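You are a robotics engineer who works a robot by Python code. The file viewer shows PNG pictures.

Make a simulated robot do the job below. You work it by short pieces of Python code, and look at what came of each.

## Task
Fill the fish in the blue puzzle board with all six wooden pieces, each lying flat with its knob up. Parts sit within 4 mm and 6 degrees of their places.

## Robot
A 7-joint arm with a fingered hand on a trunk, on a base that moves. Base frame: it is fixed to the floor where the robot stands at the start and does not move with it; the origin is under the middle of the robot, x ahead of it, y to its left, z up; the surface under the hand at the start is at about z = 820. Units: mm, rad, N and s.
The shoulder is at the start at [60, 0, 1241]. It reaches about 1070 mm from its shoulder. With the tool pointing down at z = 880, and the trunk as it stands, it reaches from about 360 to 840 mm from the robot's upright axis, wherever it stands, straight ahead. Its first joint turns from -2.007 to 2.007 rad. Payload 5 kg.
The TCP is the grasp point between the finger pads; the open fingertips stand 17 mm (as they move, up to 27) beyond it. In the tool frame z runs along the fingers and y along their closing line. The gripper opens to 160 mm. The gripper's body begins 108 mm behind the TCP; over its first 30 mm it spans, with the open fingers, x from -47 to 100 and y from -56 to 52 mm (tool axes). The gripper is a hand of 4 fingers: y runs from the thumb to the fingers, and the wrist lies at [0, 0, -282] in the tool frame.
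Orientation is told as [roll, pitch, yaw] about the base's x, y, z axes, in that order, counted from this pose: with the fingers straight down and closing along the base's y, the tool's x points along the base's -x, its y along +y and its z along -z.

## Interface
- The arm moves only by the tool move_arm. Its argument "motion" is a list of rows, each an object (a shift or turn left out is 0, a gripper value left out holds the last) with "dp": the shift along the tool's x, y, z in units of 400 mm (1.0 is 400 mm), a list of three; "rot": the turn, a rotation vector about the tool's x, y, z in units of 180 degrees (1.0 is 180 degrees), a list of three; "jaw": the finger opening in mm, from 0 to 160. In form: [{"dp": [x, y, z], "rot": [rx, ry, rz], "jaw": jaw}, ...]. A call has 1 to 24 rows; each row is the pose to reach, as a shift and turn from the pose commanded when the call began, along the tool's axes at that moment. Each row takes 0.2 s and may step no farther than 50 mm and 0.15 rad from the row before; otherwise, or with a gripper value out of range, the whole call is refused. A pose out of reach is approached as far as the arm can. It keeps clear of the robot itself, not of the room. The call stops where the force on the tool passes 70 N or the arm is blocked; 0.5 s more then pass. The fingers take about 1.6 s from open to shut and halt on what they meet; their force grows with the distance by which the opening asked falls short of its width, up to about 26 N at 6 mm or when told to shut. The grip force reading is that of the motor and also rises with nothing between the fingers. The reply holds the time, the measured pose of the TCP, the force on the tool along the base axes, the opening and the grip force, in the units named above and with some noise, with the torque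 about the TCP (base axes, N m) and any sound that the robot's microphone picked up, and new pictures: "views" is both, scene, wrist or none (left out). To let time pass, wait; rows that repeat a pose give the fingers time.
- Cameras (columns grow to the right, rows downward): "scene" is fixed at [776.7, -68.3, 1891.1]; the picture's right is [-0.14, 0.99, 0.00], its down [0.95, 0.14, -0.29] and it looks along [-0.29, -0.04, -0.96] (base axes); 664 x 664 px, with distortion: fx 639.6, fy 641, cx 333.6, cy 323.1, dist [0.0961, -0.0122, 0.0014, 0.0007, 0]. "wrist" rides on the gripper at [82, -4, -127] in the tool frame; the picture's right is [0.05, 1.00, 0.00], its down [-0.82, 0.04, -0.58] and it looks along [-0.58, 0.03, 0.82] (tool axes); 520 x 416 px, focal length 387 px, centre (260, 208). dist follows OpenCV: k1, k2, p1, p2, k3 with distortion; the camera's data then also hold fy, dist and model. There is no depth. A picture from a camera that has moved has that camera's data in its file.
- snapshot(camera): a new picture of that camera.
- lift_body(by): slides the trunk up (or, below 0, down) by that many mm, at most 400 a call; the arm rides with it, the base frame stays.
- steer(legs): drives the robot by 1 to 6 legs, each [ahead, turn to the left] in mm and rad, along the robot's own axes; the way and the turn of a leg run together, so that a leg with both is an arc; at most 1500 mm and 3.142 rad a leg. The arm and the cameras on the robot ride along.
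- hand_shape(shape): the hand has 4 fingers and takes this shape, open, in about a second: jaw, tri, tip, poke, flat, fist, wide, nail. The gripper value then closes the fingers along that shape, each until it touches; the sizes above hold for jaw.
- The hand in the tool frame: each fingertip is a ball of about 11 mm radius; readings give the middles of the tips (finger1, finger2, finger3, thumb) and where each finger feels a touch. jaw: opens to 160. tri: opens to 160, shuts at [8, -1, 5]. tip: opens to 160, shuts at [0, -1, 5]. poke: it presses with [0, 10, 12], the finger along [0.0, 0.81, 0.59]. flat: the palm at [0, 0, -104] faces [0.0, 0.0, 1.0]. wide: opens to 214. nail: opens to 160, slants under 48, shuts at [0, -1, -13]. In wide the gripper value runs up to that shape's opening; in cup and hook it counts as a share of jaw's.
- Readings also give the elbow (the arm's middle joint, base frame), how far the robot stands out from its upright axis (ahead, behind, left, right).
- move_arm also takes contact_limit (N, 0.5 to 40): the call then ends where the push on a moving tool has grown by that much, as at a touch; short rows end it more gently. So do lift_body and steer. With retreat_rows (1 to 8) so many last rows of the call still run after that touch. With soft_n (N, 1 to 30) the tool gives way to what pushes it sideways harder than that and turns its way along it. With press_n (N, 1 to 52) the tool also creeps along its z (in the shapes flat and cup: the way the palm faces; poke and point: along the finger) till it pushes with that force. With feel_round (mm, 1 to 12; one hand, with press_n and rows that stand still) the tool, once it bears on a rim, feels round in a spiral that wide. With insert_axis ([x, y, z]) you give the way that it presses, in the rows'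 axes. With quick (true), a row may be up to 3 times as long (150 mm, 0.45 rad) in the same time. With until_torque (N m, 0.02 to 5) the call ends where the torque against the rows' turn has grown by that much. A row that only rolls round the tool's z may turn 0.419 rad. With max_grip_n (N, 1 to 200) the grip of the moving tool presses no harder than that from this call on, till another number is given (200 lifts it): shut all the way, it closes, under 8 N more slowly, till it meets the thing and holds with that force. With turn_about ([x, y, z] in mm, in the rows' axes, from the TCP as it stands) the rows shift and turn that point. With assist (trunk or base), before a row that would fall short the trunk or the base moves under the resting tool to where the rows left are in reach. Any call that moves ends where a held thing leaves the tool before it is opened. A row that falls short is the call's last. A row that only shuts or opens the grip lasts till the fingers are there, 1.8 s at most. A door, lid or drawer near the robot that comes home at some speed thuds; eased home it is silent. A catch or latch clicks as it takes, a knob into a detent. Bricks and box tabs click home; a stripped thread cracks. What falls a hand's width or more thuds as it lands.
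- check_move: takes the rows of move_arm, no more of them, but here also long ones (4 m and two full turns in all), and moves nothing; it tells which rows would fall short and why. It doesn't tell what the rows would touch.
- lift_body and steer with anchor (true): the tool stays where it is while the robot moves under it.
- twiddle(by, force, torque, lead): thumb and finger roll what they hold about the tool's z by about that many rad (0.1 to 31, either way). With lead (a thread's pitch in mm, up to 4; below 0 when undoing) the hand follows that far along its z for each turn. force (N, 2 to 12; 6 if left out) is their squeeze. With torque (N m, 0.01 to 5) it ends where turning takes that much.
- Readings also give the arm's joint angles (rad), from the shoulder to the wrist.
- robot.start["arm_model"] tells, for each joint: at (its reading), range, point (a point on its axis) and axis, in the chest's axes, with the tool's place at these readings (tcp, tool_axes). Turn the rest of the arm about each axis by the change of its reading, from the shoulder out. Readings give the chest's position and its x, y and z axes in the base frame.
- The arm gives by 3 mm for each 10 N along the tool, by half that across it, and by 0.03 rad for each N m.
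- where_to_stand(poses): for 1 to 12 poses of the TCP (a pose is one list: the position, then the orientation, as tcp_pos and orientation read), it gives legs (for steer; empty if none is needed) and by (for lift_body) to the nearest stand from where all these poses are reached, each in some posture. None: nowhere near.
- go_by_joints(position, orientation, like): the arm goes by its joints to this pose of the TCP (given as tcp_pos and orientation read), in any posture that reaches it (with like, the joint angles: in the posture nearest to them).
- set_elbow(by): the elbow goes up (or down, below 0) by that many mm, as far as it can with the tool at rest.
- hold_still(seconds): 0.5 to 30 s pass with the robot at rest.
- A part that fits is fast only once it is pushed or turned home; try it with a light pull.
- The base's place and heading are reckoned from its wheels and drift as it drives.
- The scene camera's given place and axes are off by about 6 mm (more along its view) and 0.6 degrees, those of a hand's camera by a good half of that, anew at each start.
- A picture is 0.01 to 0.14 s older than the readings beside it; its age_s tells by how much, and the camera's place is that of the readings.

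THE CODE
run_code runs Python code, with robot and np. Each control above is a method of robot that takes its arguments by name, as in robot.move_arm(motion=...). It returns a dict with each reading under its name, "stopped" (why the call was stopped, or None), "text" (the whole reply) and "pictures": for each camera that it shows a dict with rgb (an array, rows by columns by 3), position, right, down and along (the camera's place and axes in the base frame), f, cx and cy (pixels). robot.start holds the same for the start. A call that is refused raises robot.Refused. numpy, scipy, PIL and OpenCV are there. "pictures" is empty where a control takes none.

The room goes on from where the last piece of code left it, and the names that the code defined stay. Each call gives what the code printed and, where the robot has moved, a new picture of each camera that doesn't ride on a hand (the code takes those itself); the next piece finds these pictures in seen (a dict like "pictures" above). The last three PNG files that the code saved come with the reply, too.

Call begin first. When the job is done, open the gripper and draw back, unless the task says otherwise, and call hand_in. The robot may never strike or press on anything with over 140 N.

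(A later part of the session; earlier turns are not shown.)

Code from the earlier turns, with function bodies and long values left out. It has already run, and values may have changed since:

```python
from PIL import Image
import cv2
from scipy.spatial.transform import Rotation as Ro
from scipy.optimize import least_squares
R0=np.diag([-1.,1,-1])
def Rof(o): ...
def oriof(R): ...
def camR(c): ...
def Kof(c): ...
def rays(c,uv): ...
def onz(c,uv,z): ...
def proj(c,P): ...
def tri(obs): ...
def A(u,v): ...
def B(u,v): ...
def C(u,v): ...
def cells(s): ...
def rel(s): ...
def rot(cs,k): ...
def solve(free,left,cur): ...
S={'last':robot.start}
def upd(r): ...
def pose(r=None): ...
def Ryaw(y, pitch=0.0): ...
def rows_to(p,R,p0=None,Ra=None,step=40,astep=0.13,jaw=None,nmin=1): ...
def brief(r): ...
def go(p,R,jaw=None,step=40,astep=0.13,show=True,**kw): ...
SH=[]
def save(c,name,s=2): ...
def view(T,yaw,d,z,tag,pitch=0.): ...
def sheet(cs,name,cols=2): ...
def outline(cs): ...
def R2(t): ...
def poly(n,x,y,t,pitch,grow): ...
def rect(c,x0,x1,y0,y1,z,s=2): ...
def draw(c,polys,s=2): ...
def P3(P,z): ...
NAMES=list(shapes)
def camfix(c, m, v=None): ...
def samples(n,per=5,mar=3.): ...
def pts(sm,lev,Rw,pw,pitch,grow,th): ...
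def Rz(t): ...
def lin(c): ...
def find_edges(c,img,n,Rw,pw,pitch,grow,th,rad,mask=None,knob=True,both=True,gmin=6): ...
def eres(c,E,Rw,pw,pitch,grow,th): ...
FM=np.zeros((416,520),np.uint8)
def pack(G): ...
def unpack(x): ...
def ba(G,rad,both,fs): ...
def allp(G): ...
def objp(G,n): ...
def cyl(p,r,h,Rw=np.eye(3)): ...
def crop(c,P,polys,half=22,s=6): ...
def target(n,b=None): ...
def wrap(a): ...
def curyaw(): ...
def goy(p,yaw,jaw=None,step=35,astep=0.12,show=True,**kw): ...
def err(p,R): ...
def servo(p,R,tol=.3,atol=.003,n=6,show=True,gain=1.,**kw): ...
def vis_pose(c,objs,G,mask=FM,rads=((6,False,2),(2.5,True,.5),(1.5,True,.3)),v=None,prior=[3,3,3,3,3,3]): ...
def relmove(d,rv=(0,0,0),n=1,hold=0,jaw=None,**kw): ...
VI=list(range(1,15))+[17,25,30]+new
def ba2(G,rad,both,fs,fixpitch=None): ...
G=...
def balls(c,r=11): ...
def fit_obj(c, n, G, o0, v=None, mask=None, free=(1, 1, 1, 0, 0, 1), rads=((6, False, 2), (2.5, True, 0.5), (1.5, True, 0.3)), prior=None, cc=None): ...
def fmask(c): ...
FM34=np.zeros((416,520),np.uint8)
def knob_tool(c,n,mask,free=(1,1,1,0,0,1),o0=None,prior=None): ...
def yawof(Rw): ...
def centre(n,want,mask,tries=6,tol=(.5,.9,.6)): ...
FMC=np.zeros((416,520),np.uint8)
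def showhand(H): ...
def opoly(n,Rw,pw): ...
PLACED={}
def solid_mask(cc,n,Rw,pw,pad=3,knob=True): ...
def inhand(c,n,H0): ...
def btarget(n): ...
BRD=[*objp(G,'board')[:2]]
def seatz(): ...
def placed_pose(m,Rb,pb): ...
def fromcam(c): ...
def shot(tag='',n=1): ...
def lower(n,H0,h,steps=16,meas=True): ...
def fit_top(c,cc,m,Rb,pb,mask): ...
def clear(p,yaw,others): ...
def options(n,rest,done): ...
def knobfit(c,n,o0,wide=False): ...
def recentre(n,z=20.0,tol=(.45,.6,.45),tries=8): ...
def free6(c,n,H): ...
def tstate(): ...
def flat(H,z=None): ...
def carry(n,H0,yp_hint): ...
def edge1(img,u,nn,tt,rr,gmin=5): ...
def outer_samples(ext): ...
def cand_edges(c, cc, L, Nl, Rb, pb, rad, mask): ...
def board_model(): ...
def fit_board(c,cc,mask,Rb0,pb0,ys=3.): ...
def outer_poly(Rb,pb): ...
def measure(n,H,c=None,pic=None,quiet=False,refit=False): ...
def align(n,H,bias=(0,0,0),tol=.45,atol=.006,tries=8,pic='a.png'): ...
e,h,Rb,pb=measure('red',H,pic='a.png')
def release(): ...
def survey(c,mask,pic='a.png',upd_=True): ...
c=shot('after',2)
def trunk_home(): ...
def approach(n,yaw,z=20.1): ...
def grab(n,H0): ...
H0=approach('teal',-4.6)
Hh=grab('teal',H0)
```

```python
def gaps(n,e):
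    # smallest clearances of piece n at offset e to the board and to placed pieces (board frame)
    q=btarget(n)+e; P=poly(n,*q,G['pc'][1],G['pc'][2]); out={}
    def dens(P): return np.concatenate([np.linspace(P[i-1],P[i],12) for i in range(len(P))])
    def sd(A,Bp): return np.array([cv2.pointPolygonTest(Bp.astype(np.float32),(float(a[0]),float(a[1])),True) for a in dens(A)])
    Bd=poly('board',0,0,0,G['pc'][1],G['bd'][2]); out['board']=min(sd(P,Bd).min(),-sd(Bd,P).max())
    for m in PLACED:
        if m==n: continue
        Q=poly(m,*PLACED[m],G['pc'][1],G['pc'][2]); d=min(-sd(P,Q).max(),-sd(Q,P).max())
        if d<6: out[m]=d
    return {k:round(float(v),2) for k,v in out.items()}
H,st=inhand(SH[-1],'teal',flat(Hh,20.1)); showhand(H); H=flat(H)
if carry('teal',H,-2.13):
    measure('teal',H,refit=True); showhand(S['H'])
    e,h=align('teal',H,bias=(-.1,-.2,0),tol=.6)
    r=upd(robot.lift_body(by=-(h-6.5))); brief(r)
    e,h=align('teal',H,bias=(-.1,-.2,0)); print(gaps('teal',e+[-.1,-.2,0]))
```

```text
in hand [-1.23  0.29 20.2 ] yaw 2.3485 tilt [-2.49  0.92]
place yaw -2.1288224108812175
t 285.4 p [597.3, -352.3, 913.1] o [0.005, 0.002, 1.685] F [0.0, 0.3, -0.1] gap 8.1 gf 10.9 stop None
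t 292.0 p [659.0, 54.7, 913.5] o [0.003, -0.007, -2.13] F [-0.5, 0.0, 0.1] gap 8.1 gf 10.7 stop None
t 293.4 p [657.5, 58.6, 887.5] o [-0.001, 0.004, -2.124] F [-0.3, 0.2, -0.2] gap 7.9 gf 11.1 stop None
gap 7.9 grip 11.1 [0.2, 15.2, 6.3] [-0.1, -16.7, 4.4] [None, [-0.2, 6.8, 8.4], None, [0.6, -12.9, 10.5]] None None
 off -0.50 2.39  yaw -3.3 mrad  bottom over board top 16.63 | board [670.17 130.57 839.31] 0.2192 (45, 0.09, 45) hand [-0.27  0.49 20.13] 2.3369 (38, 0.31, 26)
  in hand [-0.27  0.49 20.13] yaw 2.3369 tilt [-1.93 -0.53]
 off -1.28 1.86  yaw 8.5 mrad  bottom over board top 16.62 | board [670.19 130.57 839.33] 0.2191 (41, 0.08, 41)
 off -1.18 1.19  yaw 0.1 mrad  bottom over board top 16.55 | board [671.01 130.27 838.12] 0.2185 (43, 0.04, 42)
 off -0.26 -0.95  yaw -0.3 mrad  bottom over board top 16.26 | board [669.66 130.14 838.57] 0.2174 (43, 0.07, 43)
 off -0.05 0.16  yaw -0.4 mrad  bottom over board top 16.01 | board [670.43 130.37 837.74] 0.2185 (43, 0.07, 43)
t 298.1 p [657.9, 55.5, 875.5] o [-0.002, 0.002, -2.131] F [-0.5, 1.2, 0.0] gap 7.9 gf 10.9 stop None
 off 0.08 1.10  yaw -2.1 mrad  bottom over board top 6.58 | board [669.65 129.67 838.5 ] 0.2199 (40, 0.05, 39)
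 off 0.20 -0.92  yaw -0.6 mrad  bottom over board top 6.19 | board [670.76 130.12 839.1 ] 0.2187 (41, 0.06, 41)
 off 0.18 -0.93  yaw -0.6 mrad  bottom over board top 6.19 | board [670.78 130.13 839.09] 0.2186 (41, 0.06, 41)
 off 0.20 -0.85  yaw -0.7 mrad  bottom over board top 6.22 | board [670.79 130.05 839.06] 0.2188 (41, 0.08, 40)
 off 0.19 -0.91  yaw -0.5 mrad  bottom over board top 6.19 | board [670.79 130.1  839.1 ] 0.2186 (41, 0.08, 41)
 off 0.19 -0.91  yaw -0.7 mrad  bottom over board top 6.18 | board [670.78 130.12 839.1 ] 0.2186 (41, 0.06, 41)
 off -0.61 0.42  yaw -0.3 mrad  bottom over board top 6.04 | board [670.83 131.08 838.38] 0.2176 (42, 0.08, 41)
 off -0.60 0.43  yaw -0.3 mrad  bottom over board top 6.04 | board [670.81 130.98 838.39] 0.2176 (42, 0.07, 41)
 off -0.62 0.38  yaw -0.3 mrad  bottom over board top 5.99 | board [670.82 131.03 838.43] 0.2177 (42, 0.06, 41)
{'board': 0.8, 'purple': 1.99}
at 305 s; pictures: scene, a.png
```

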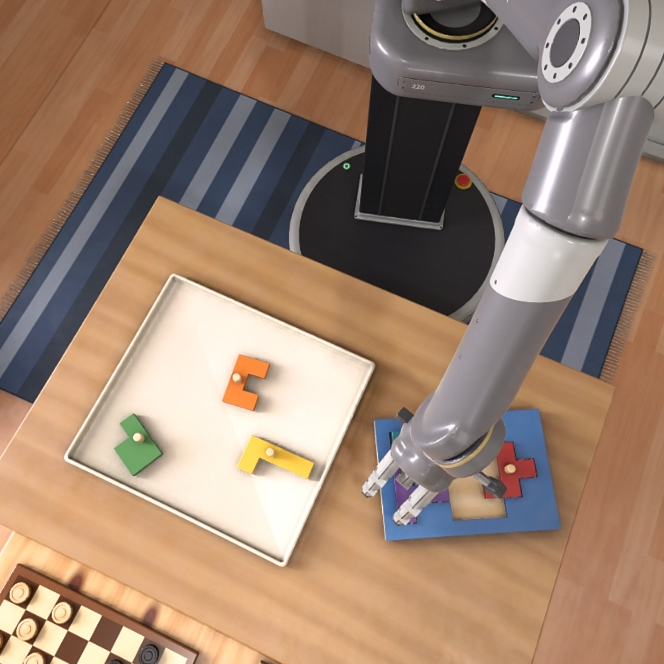

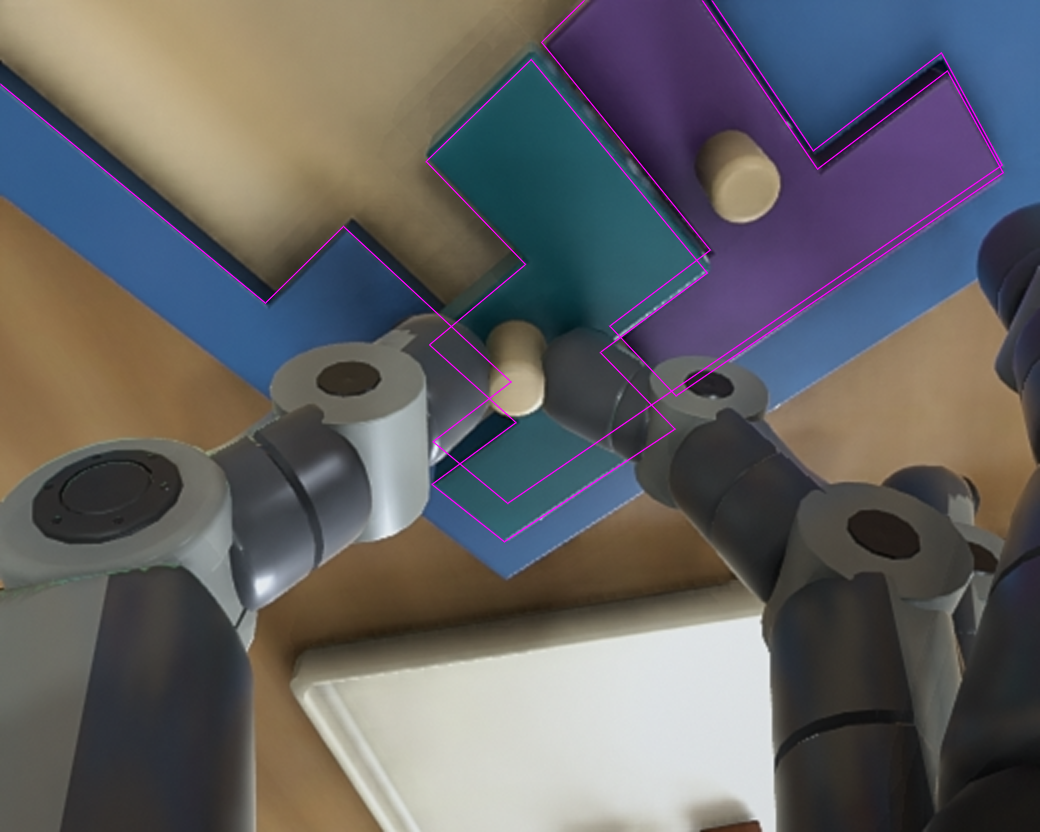

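```python
SMF={n:samples(n,per=8,mar=3.) for n in NAMES}
def sil(n,Rw,pw,cam,sp,sm=None):
    gr,th,rho=sp; sm=SMF[n] if sm is None else sm
    xy=sm[:,:2]*G['pc'][1]+sm[:,2:4]*(gr-rho); N=P3(sm[:,4:6],0)@Rw.T; T=np.cross(Rw[:,2],N)
    Pt=P3(xy,-rho)@Rw.T+pw; vis=np.sum((cam-Pt)*N,1)>0
    P=Pt-np.outer(vis*(th-2*rho),Rw[:,2]); m=np.cross(T,P-cam); m/=np.linalg.norm(m,axis=1)[:,None]; m*=np.sign(np.sum(m*N,1))[:,None]
    return P+rho*m,N,T,vis
def sil_edges(c,cc,n,Rw,pw,sp,rad,mask,only_far=False):
    P,N,T,vis=sil(n,Rw,pw,cc['position'],sp)
    if ((P-cc['position'])@cc['along']).min()<20: return []
    u=proj(cc,P); tt=proj(cc,P+T)-u; tt/=np.linalg.norm(tt,axis=1)[:,None]
    nn=np.c_[tt[:,1],-tt[:,0]]; nn*=np.sign(np.sum(nn*(proj(cc,P+N)-u),1))[:,None]
    sm_=solid_mask(cc,n,Rw,pw,pad=0); km=np.zeros_like(sm_)
    cv2.fillConvexPoly(km,cv2.convexHull(np.round(proj(cc,np.vstack(cyl(pw,8.5,22,Rw)))).astype(np.int32)),1); out=[]
    for i in range(len(P)):
        if only_far and vis[i]: continue
        if not(8<u[i,0]<511 and 8<u[i,1]<407): continue
        a=np.round(u[i]).astype(int); b=np.round(u[i]+3.5*nn[i]).astype(int)
        if mask[a[1],a[0]] or km[a[1],a[0]] or sm_[b[1],b[0]]: continue
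        pk=edge1(lin(c),u[i],nn[i],tt[i],rad)
        if pk: s=max(pk,key=lambda x:x[1])[0]; out.append(np.r_[i,u[i]+s*nn[i],nn[i]])
    return np.array(out)
def sil_res(cc,n,Rw,pw,sp,E):
    P=sil(n,Rw,pw,cc['position'],sp,SMF[n][E[:,0].astype(int)])[0]
    return np.sum((proj(cc,P)-E[:,1:3])*E[:,3:5],1)
def rob(r,fs): return np.sign(r)*np.sqrt(np.log1p((r/fs)**2))*.7
sp=np.array([-.7,11.2,.8]); data=[]
OB0={n:G['obj'][n].copy() for n in NAMES}; OB0['red']=np.array([483.7708,-319.9409,-0.2037])
for i in [j for j in VI if SH[j]['tag']=='tray']:
    cc=camfix(SH[i],G['m'],G['v'][i])
    for n in NAMES:
        Rw,pw=Rz(OB0[n][2]),np.r_[OB0[n][:2],G['pc'][0]]
        if np.linalg.norm(pw-cc['position'])>330: continue
        E=sil_edges(SH[i],cc,n,Rw,pw,sp,2.5,FM)
        if len(E): data.append((cc,n,Rw,pw,E))
f=lambda x:np.concatenate([sil_res(cc,n,Rw,pw+[0,0,x[3]],x[:3],E) for cc,n,Rw,pw,E in data])
x=least_squares(lambda x:rob(f(x),.3),np.r_[sp,0]).x; print(x,len(f(x)),np.median(abs(f(x))))
x=least_squares(lambda x:rob(f(np.r_[x,0]),.3),sp).x; print(x,np.median(abs(f(np.r_[x,0])))); SP=x
def fit_sil(c,cc,n,Rw,pw,mask,prior,rads=((5,2),(3,.7),(2,.3)),only_far=False):
    prior=np.array(prior,float); x=np.zeros(6)
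    def mk(x): return Ro.from_rotvec(x[3:]/1000).as_matrix()@Rw,pw+x[:3]
    for rad,fs in rads:
        E=sil_edges(c,cc,n,*mk(x),SP,rad,mask,only_far)
        if len(E)<6: return None
        x=least_squares(lambda x:np.r_[rob(sil_res(cc,n,*mk(x),SP,E),fs),x/prior],x,x_scale=[1,1,1,20,20,20],max_nfev=40).x
    r=sil_res(cc,n,*mk(x),SP,E)
    return (*mk(x),(len(r),round(float(np.median(abs(r))),2),int((abs(r)<.5).sum())))
def inhand2(c,n,H,prior=[3,3,1,25,25,50],mask=None,show=True):
    Rw,pw,st=fit_sil(c,camfix(c,G['m']),n,c['R']@H[0],c['tcp']+c['R']@H[1],FMC if mask is None else mask,prior)
    Hn=(c['R'].T@Rw,c['R'].T@(pw-c['tcp']))
    if show: Rl=R0@Hn[0]; print(c['tag'],'in hand',Hn[1],'yaw %.4f'%yawof(Rl),'tilt',Rl[:2,2]*1000,st)
    return Hn
Hs=flat(Hh,20.1)
for c in SH[-24:]:
    if c['tag']!='grasp': inhand2(c,'teal',Hs)
    else: inhand2(c,'teal',(c['R'].T@objp(G,'teal')[0],c['R'].T@(objp(G,'teal')[1]-c['tcp'])),mask=FM34)
```

```text
[-0.76 10.78 -0.13 -0.2 ] 3053 0.17871815997860296
[-0.73 11.19  0.23] 0.17591444970607956
grasp in hand [-0.86 -1.64 43.64] yaw 2.3597 tilt [ -9.37 -20.03] (76, 0.17, 59)
grasp in hand [-1.42 -1.75 24.37] yaw 2.3599 tilt [ -9.87 -22.84] (72, 0.2, 59)
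grasp in hand [-1.41 -1.76 24.37] yaw 2.3601 tilt [ -9.51 -23.54] (72, 0.2, 58)
grasp in hand [-0.38 -1.68 25.23] yaw 2.3597 tilt [-10.16 -22.87] (73, 0.17, 59)
grasp in hand [-0.53 -1.51 20.35] yaw 2.3596 tilt [ -6.72 -19.73] (71, 0.2, 55)
x in hand [-0.53 -0.47 19.63] yaw 2.3607 tilt [ -2.89 -31.45] (63, 0.17, 45)
x in hand [-0.55 -0.46 19.73] yaw 2.3610 tilt [ -5.27 -32.7 ] (63, 0.14, 47)
x in hand [-1.68  0.36 21.35] yaw 2.3488 tilt [-15.49  -6.22] (63, 0.08, 53)
x in hand [-1.64  0.29 21.4 ] yaw 2.3470 tilt [-19.15  -9.08] (63, 0.1, 56)
x in hand [-1.65  0.41 21.38] yaw 2.3472 tilt [-18.58  -5.14] (63, 0.09, 57)
hover in hand [-0.62 -0.19 19.28] yaw 2.3129 tilt [-20.34  38.52] (61, 0.28, 39)
hover in hand [-0.6  -0.18 19.28] yaw 2.3128 tilt [-20.25  37.85] (61, 0.24, 39)
hover in hand [-0.68 -0.13 19.37] yaw 2.3149 tilt [-18.27  38.59] (61, 0.29, 37)
hover in hand [-0.26 -0.13 19.01] yaw 2.3035 tilt [-31.25  50.45] (63, 0.41, 37)
hover in hand [-0.27  1.23 20.33] yaw 2.3281 tilt [-8.33 30.78] (62, 0.24, 35)
hover in hand [-0.66  1.02 20.52] yaw 2.3324 tilt [-4.02 25.65] (62, 0.19, 37)
hover in hand [-0.69  0.99 20.55] yaw 2.3325 tilt [-4.15 24.57] (62, 0.2, 38)
hover in hand [-0.69  0.99 20.55] yaw 2.3325 tilt [-4.07 24.48] (62, 0.2, 38)
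hover in hand [-0.69  1.   20.55] yaw 2.3324 tilt [-4.12 24.69] (62, 0.2, 38)
hover in hand [-0.68  1.   20.53] yaw 2.3324 tilt [-3.97 25.03] (62, 0.2, 38)
hover in hand [-0.68  1.   20.53] yaw 2.3325 tilt [-3.8 25.4] (62, 0.19, 38)
hover in hand [-1.36  0.65 21.05] yaw 2.3389 tilt [-0.49 15.06] (62, 0.14, 40)
hover in hand [-1.36  0.64 21.06] yaw 2.3389 tilt [-0.55 14.66] (62, 0.14, 40)
hover in hand [-1.32  0.67 20.98] yaw 2.3388 tilt [ 0.36 16.48] (62, 0.13, 40)
at 305 s; pictures: none, as the robot has not moved
```

```python
cx_=[c for c in SH[-24:] if c['tag']=='x'][-1]; cl=SH[-1]
Ha=inhand2(cx_,'teal',Hs,prior=[3,3,.1,3,3,50]); Hb=inhand2(cl,'teal',Hs,prior=[3,3,.1,3,3,50])
ims=[]
for c in (cx_,cl):
    cc=camfix(c,G['m']); Rw=c['R']@Ha[0]; pw=c['tcp']+c['R']@Ha[1]; T=opoly('teal',Rw,pw)
    ims.append(draw(cc,[T,T-Rw[:,2]*11.2],5)[10*5:280*5,200*5:365*5])
sheet(ims,'a.png',2)
```

```text
x in hand [-1.21  0.19 20.13] yaw 2.3510 tilt [-2.16  0.1 ] (63, 0.14, 41)
hover in hand [-0.37  0.51 20.08] yaw 2.3372 tilt [0.08 0.17] (62, 0.48, 31)
at 305 s; pictures: a.png
```

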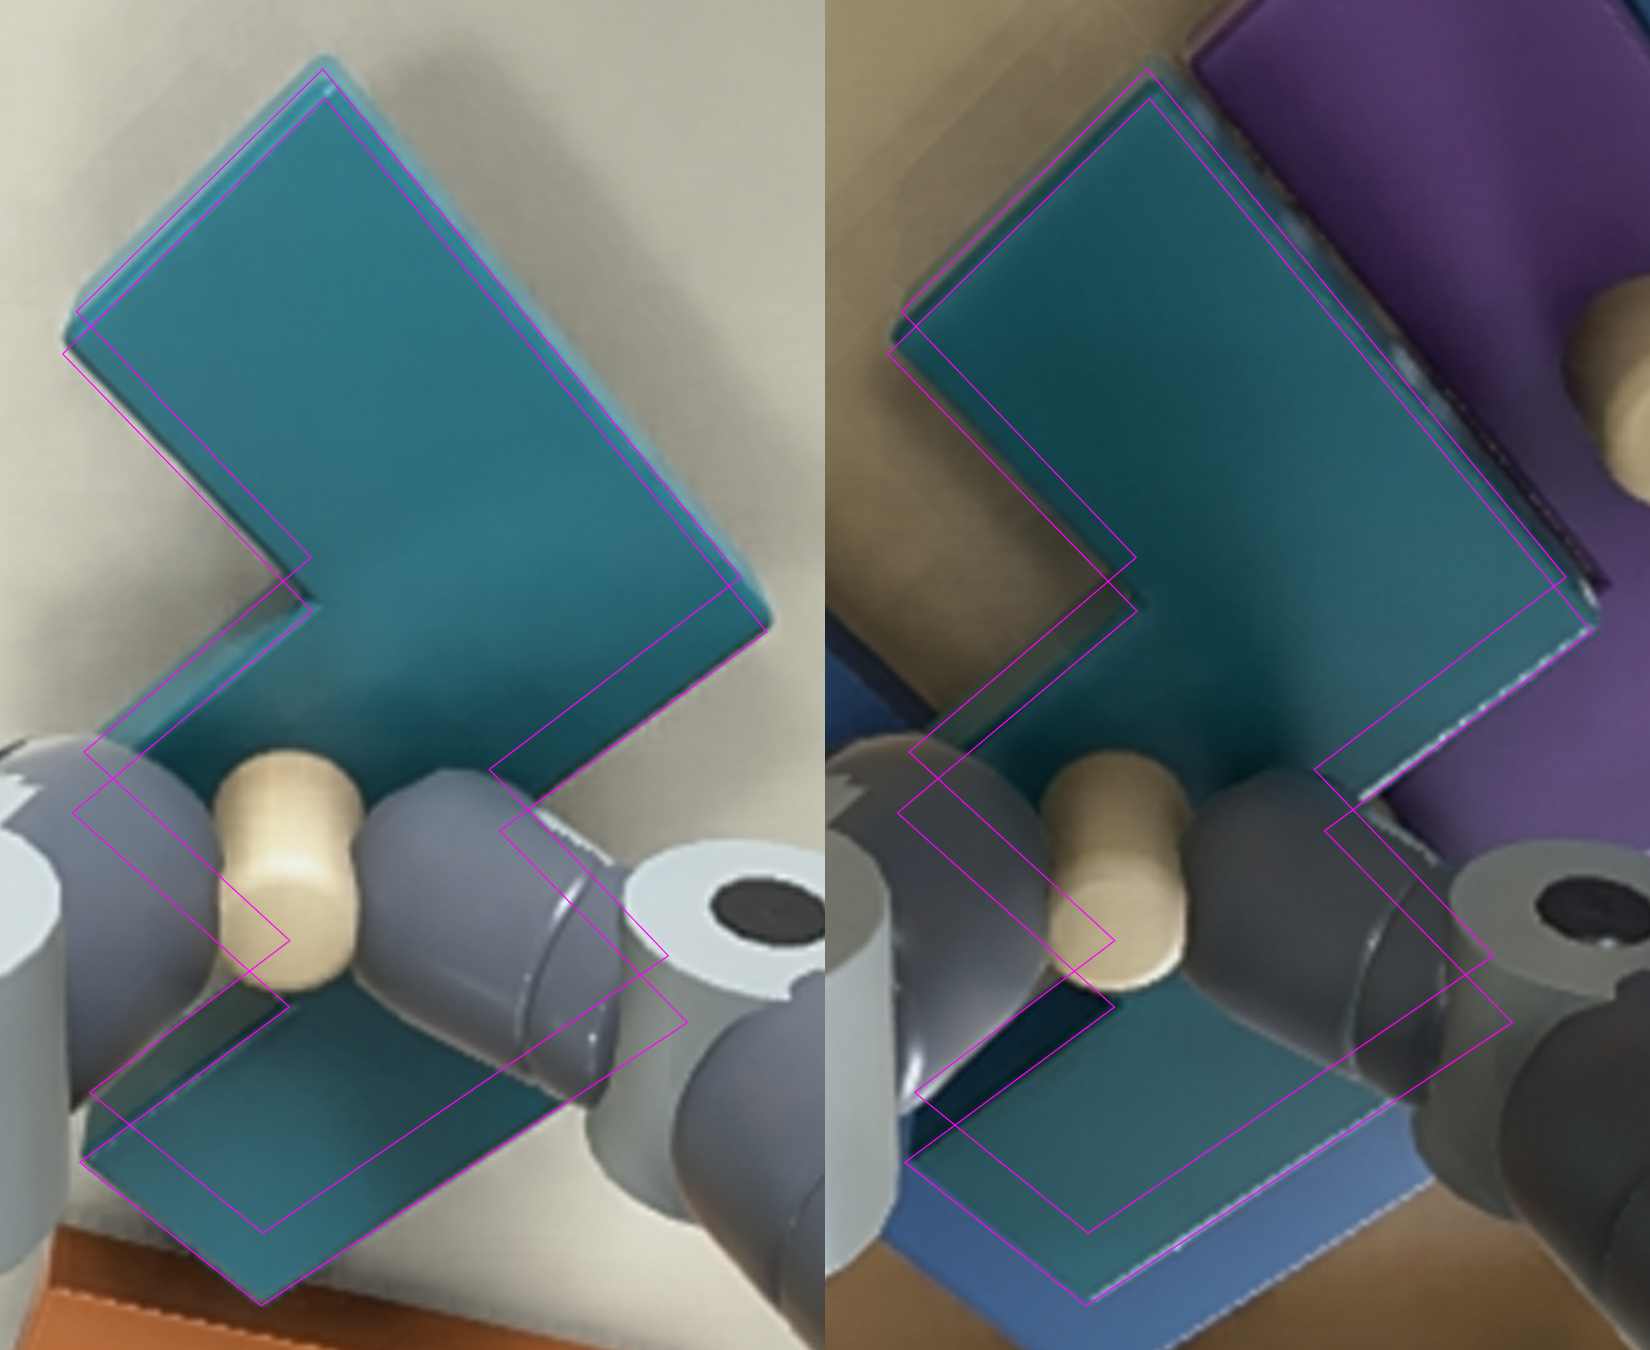

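```python
def sil_edges(c,cc,n,Rw,pw,sp,rad,mask,only_far=False):
    P,N,T,vis=sil(n,Rw,pw,cc['position'],sp)
    if ((P-cc['position'])@cc['along']).min()<20: return []
    u=proj(cc,P); tt=proj(cc,P+T)-u; tt/=np.linalg.norm(tt,axis=1)[:,None]
    nn=np.c_[tt[:,1],-tt[:,0]]; nn*=np.sign(np.sum(nn*(proj(cc,P+N)-u),1))[:,None]
    sm_=solid_mask(cc,n,Rw,pw,pad=0); km=np.zeros_like(sm_)
    cv2.fillConvexPoly(km,cv2.convexHull(np.round(proj(cc,np.vstack(cyl(pw,8.5,22,Rw)))).astype(np.int32)),1); out=[]
    for i in range(len(P)):
        if only_far and vis[i]: continue
        if not(8<u[i,0]<511 and 8<u[i,1]<407): continue
        a=np.round(u[i]).astype(int); b=np.round(u[i]+(3.5+rad/2)*nn[i]).astype(int); b=np.clip(b,0,[519,415])
        if mask[a[1],a[0]] or km[a[1],a[0]] or sm_[b[1],b[0]]: continue
        pk=edge1(lin(c),u[i],nn[i],tt[i],rad)
        if pk:
            gm=max(p[1] for p in pk); s=max(p[0] for p in pk if p[1]>.35*gm); out.append(np.r_[i,u[i]+s*nn[i],nn[i]])
    return np.array(out)
data=[]
for i in [j for j in VI if SH[j]['tag']=='tray']:
    cc=camfix(SH[i],G['m'],G['v'][i])
    for n in NAMES:
        Rw,pw=Rz(OB0[n][2]),np.r_[OB0[n][:2],G['pc'][0]]
        if np.linalg.norm(pw-cc['position'])>330: continue
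        E=sil_edges(SH[i],cc,n,Rw,pw,SP,2.5,FM)
        if len(E): data.append((cc,n,Rw,pw,E))
x=least_squares(lambda x:rob(f(x),.3),np.r_[SP,0]).x if False else None
fS=lambda x:np.concatenate([sil_res(cc,n,Rw,pw+[0,0,x[3]],x[:3],E) for cc,n,Rw,pw,E in data])
x=least_squares(lambda x:rob(fS(x),.3),np.r_[SP,0]).x; print(x,np.median(abs(fS(x))))
x=least_squares(lambda x:rob(fS(np.r_[x,0]),.3),SP).x; print(x); SP=x
for c in SH[-24:-8]:
    if c['tag']!='grasp': inhand2(c,'teal',Hs)
    else: inhand2(c,'teal',(c['R'].T@objp(G,'teal')[0],c['R'].T@(objp(G,'teal')[1]-c['tcp'])),mask=FM34,prior=[3,3,3,3,3,50])
Ha=inhand2(cx_,'teal',Hs,prior=[3,3,1,10,10,50])
ims=[]
for c in (cx_,cl):
    cc=camfix(c,G['m']); Rw=c['R']@Ha[0]; pw=c['tcp']+c['R']@Ha[1]; T=opoly('teal',Rw,pw)
    ims.append(draw(cc,[T,T-Rw[:,2]*11.2]+cyl(pw,6.3,19,Rw),5)[10*5:280*5,200*5:365*5])
sheet(ims,'a.png',2)
```

```text
[-0.58 12.1   1.26  0.47] 0.18348884449124372
[-0.63 11.16  0.47]
grasp in hand [-0.33 -1.17 42.61] yaw 2.3539 tilt [-1.26  3.37] (76, 0.08, 67)
grasp in hand [-0.41 -1.07 22.74] yaw 2.3514 tilt [1.23 5.16] (72, 0.09, 64)
grasp in hand [-0.41 -1.07 22.79] yaw 2.3515 tilt [0.91 5.16] (72, 0.08, 64)
grasp in hand [ 0.48 -1.06 23.77] yaw 2.3517 tilt [0.45 3.77] (74, 0.09, 65)
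grasp in hand [ 0.42 -0.86 18.98] yaw 2.3512 tilt [0.61 4.92] (71, 0.1, 66)
x in hand [ 0.4   0.18 18.32] yaw 2.3515 tilt [ 4.06 -4.63] (63, 0.08, 55)
x in hand [ 0.21  0.07 18.77] yaw 2.3529 tilt [ -1.71 -12.6 ] (63, 0.1, 54)
x in hand [ 0.37  0.12 18.42] yaw 2.3515 tilt [  2.55 -10.65] (63, 0.09, 61)
x in hand [ 0.4   0.13 18.32] yaw 2.3500 tilt [ 2.18 -6.92] (63, 0.07, 61)
x in hand [ 0.39  0.19 18.36] yaw 2.3502 tilt [ 1.82 -6.35] (63, 0.08, 62)
hover in hand [ 0.58  0.51 18.09] yaw 2.3522 tilt [ 0.33 -6.08] (62, 0.12, 53)
hover in hand [ 0.57  0.51 18.1 ] yaw 2.3524 tilt [ 0.47 -6.31] (62, 0.12, 53)
hover in hand [ 0.57  0.51 18.11] yaw 2.3526 tilt [ 0.36 -6.71] (62, 0.12, 53)
hover in hand [ 1.92  1.8  17.31] yaw 2.3638 tilt [-47.85 -25.55] (63, 0.47, 34)
hover in hand [ 1.36  1.03 17.89] yaw 2.3442 tilt [-9.11  1.72] (64, 0.1, 44)
hover in hand [ 0.59  0.5  18.22] yaw 2.3538 tilt [  0.83 -13.24] (62, 0.09, 56)
x in hand [ 0.4   0.21 18.31] yaw 2.3500 tilt [ 2.16 -3.26] (62, 0.06, 61)
at 305 s; pictures: a.png
```

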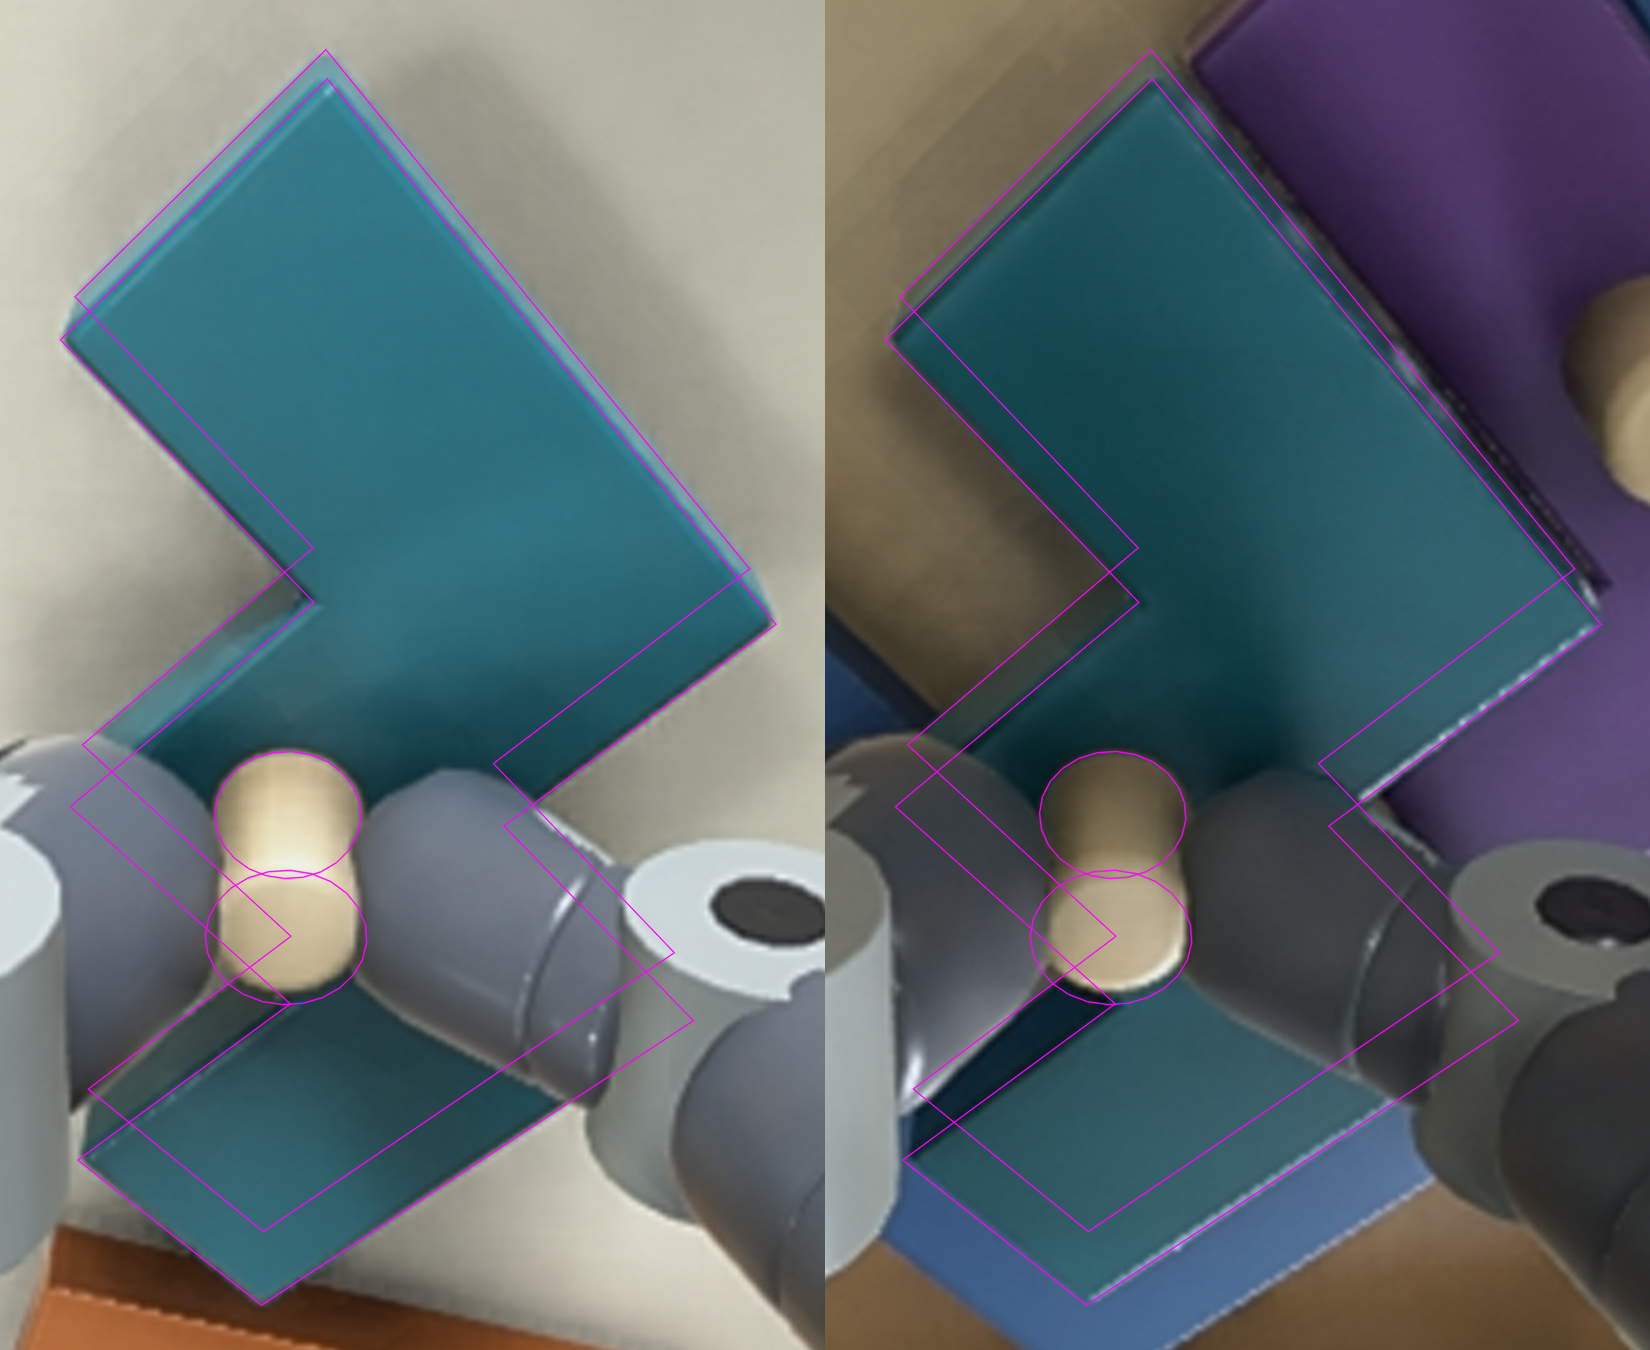

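```python
def align(n,H,bias=(0,0,0),tol=.45,atol=.006,tries=10,pic='a.png'):
    for i in range(tries+1):
        e,h,Rb,pb=measure(n,H,pic=pic)
        d=e-np.array(bias); tl=tol*(1 if i<5 else 1.4)
        if (abs(d[:2]).max()<tl and abs(d[2])<atol) or i==tries: break
        m=-np.sign(d[:2])*np.maximum(abs(d[:2])*.5,abs(d[:2])-.6); a=-np.sign(d[2])*max(abs(d[2])*.5,abs(d[2])-.004)
        relmove(Rb@np.r_[m,0],[0,0,a if abs(d[2])>atol*.6 else 0])
    print('  gaps',gaps(n,e))
    return e,h
H=(R0@Rz(2.352),np.array([.55,.5,18.15]))
e,h=align('teal',H,bias=(-.1,-.2,0))
if min(gaps('teal',e).values())>.6:
    h,f=lower('teal',H,h)
    e,h,Rb,pb=measure('teal',H,pic='a.png'); tstate()
```

```text
off 0.79 1.53  yaw 3.2 mrad  bottom over board top 8.08 | board [670.83 130.98 838.39] 0.2177 (42, 0.07, 41)
 off 0.91 0.28  yaw 3.3 mrad  bottom over board top 8.27 | board [669.78 129.6  838.46] 0.2174 (40, 0.04, 38)
 off -0.04 0.20  yaw 2.8 mrad  bottom over board top 8.99 | board [669.55 130.67 837.99] 0.2192 (40, 0.1, 40)
  gaps {'board': 1.28, 'purple': 1.48}
h 7.0 F [-0.17 -0.07 -0.25] gap 7.9 grip 11.6 
h 5.0 F [-0.5   0.14 -0.1 ] gap 7.9 grip 11.5 
h 3.0 F [-0.34 -0.56  0.11] gap 7.9 grip 11.4 
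h 1.0 F [-0.29 -0.1  -0.04] gap 7.9 grip 10.6 
h -1.0 F [-0.3  -0.47  0.07] gap 7.9 grip 10.8 
h -3.0 F [-0.13 -0.14 -0.06] gap 7.9 grip 11.2 
h -5.0 F [-0.28 -0.18  0.16] gap 7.9 grip 11.0 
h -6.0 F [-0.31 -0.34  0.09] gap 7.9 grip 11.2 
h -7.0 F [-0.63 -0.22  2.84] gap 8.0 grip 10.9 
 off 0.55 0.14  yaw 3.8 mrad  bottom over board top -6.35 | board [670.46 129.77 838.49] 0.2186 (40, 0.07, 40)
gap 8.0 grip 11.6 [0.2, 15.2, 6.3] [-0.1, -16.7, 4.4] [None, [-0.3, 7.3, 7.9], None, [0.7, -11.8, 11.9]] [-0.27, 0.34, 2.39] None
at 322 s; pictures: scene, a.png
```

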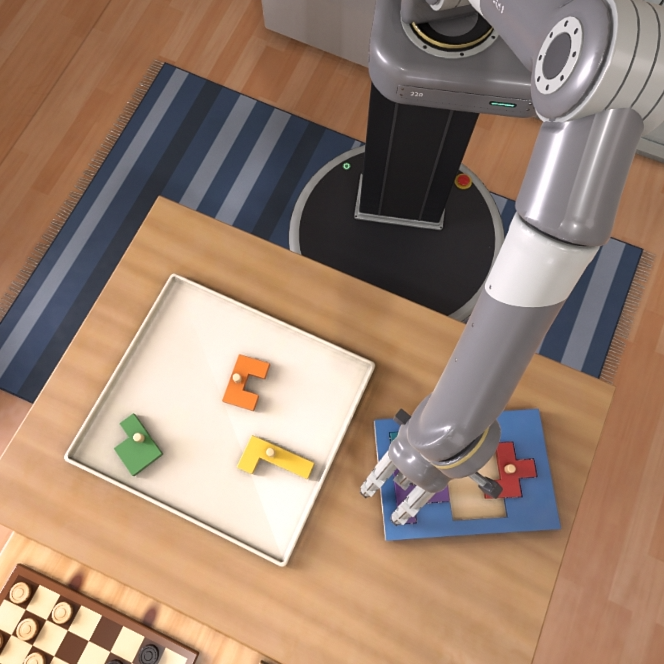

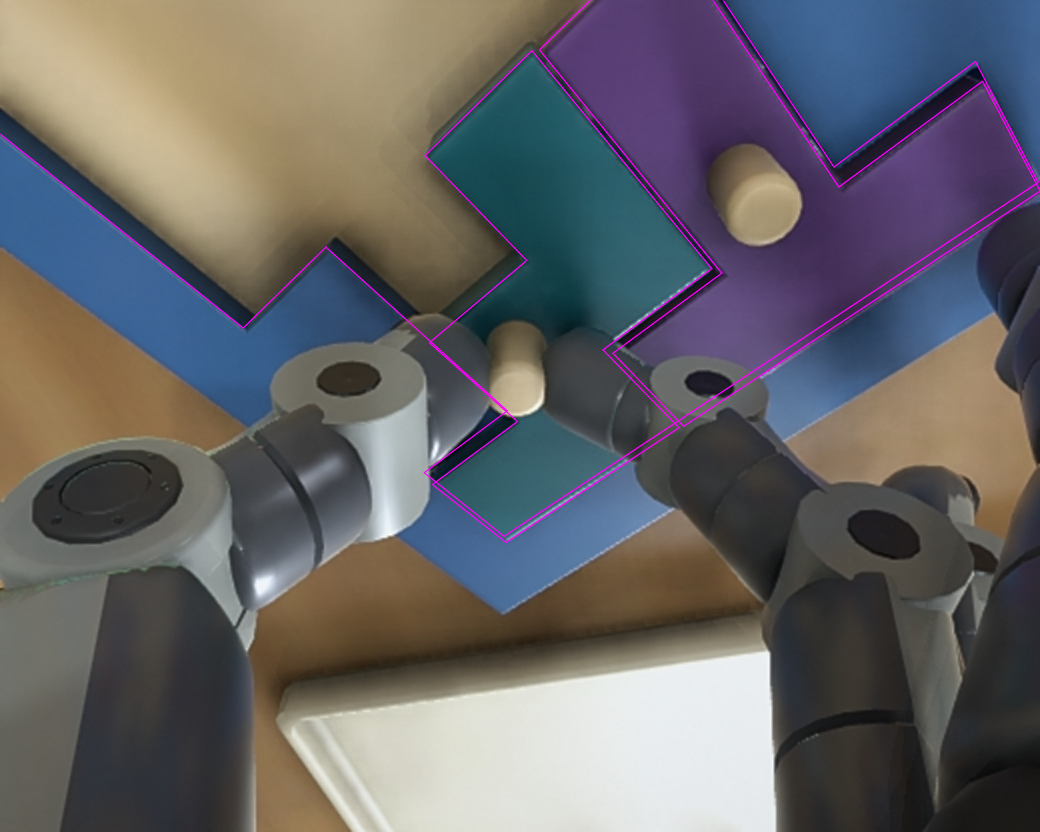

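```python
release(); PLACED['teal']=btarget('teal')+e; trunk_home()
def survey_views(yaws,z=940,d=35):
    out=[]
    for y in yaws:
        goy([670-d*np.cos(y),129-d*np.sin(y),z],y,jaw=160,show=False); upd(robot.hold_still(seconds=1.5 if not out else .5)); out.append(shot('survey',3))
    return out
def survey2(cs,update=True,pic='a.png'):
    V=[]
    for c in cs:
        cc=camfix(c,G['m']); mk=FM.copy()
        for m in PLACED: mk=mk|solid_mask(cc,m,*placed_pose(m,*BRD),pad=2)
        Rb,pb,sb=fit_board(c,cc,mk,*BRD); print('board',pb,'%.4f'%yawof(Rb),sb); V.append((c,cc,Rb,pb))
    res={}
    for m in PLACED:
        q0=np.r_[PLACED[m],seatz(),0,0]; q=q0.copy()
        def ps(q,Rb,pb): return Rb@Ro.from_rotvec([q[4],q[5],0]).as_matrix()@Rz(q[2]),pb+Rb@np.r_[q[:2],q[3]]
        for rad,fs in ((2.5,.7),(1.5,.3)):
            EE=[]
            for c,cc,Rb,pb in V:
                mk=FM.copy()
                for o in PLACED: cv2.fillConvexPoly(mk,cv2.convexHull(np.round(proj(cc,np.vstack(cyl(placed_pose(o,Rb,pb)[1],8.5,22)))).astype(np.int32)),1)
                Rw,pw=ps(q,Rb,pb); P,N,T,vis=sil(m,Rw,pw,cc['position'],SP)
                u=proj(cc,P); tt=proj(cc,P+T)-u; tt/=np.linalg.norm(tt,axis=1)[:,None]
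                nn=np.c_[tt[:,1],-tt[:,0]]; nn*=np.sign(np.sum(nn*(proj(cc,P+N)-u),1))[:,None]; E=[]
                slope=np.sum((P-cc['position'])*N,1)/(cc['position'][2]-P[:,2])
                for i in np.where(~vis&(slope>.1))[0]:
                    if not(8<u[i,0]<511 and 8<u[i,1]<407) or mk[int(u[i,1]+.5),int(u[i,0]+.5)]: continue
                    pk=edge1(lin(c),u[i],nn[i],tt[i],rad)
                    if pk: s=max(pk,key=lambda x:x[1])[0]; E.append(np.r_[i,u[i]+s*nn[i],nn[i]])
                if E: EE.append((cc,Rb,pb,np.array(E)))
            rr=lambda q:np.concatenate([sil_res(cc,m,*ps(q,Rb,pb),SP,E) for cc,Rb,pb,E in EE])
            q=least_squares(lambda q:np.r_[rob(rr(q),fs),(q-q0)/[2,2,.05,2,.03,.03]],q,x_scale=[1,1,.02,1,.02,.02]).x
        r=rr(q); e=q[:3]-btarget(m); print('  %-7s off %.2f %.2f yaw %.1f mrad | top over board %.2f tilt %.1f %.1f mrad'%(m,e[0],e[1],wrap(e[2])*1000,q[3],q[4]*1000,q[5]*1000),len(r),round(np.median(abs(r)),2)); res[m]=q
    if update:
        for m in res: PLACED[m]=res[m][:3]
    sheet([draw(cc,[opoly('board',Rb,pb)]+[opoly(m,*placed_pose(m,Rb,pb)) for m in PLACED],2) if False else draw(cc,[opoly(m,*placed_pose(m,Rb,pb)) for m in PLACED],2)[:640,60:980] for c,cc,Rb,pb in V[:4]],pic,2)
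    return res
cs=survey_views([-2.92,-1.9,-.9,.22,1.1])
res=survey2(cs)
```

```text
gap 16.7 grip 0.1 [0.3, 18.7, 6.3] [0.0, -20.7, 3.6] [None, [-0.6, 14.8, 17.9], None, None] [-0.31, -0.03, 2.27] None
gap 16.6 grip 0.1 [-0.5, 20.2, 6.7] [0.0, -20.7, 3.6] None None None
gap 22.8 grip 0.0 [-0.4, 22.4, 7.4] [0.0, -25.7, 3.9] None [0.26, -0.01, -0.16] None
t 326.6 p [658.1, 53.9, 884.9] o [-0.002, 0.002, -2.131] F [1.2, -0.4, -0.5] gap 22.8 gf 0.0 stop None
t 327.7 p [656.4, 55.2, 937.2] o [0.001, 0.005, -2.129] F [-0.5, -0.5, 0.2] gap 32.3 gf 0.0 stop None
board [670.59 127.76 837.56] 0.2200 (119, 0.1, 119)
board [669.64 128.96 839.04] 0.2203 (132, 0.07, 127)
board [670.67 128.32 838.52] 0.2197 (132, 0.11, 124)
board [670.63 129.53 837.  ] 0.2216 (120, 0.11, 120)
board [670.84 130.35 838.49] 0.2203 (140, 0.07, 133)
  purple  off 0.14 -1.36 yaw 3.8 mrad | top over board 3.65 tilt 13.8 -6.6 mrad 206 0.25
  red     off 0.25 -0.95 yaw -8.2 mrad | top over board 3.86 tilt 2.0 -4.9 mrad 228 0.14
  teal    off 0.48 0.67 yaw -10.3 mrad | top over board 4.59 tilt 26.4 -1.1 mrad 219 0.37
at 344 s; pictures: scene, a.png
```

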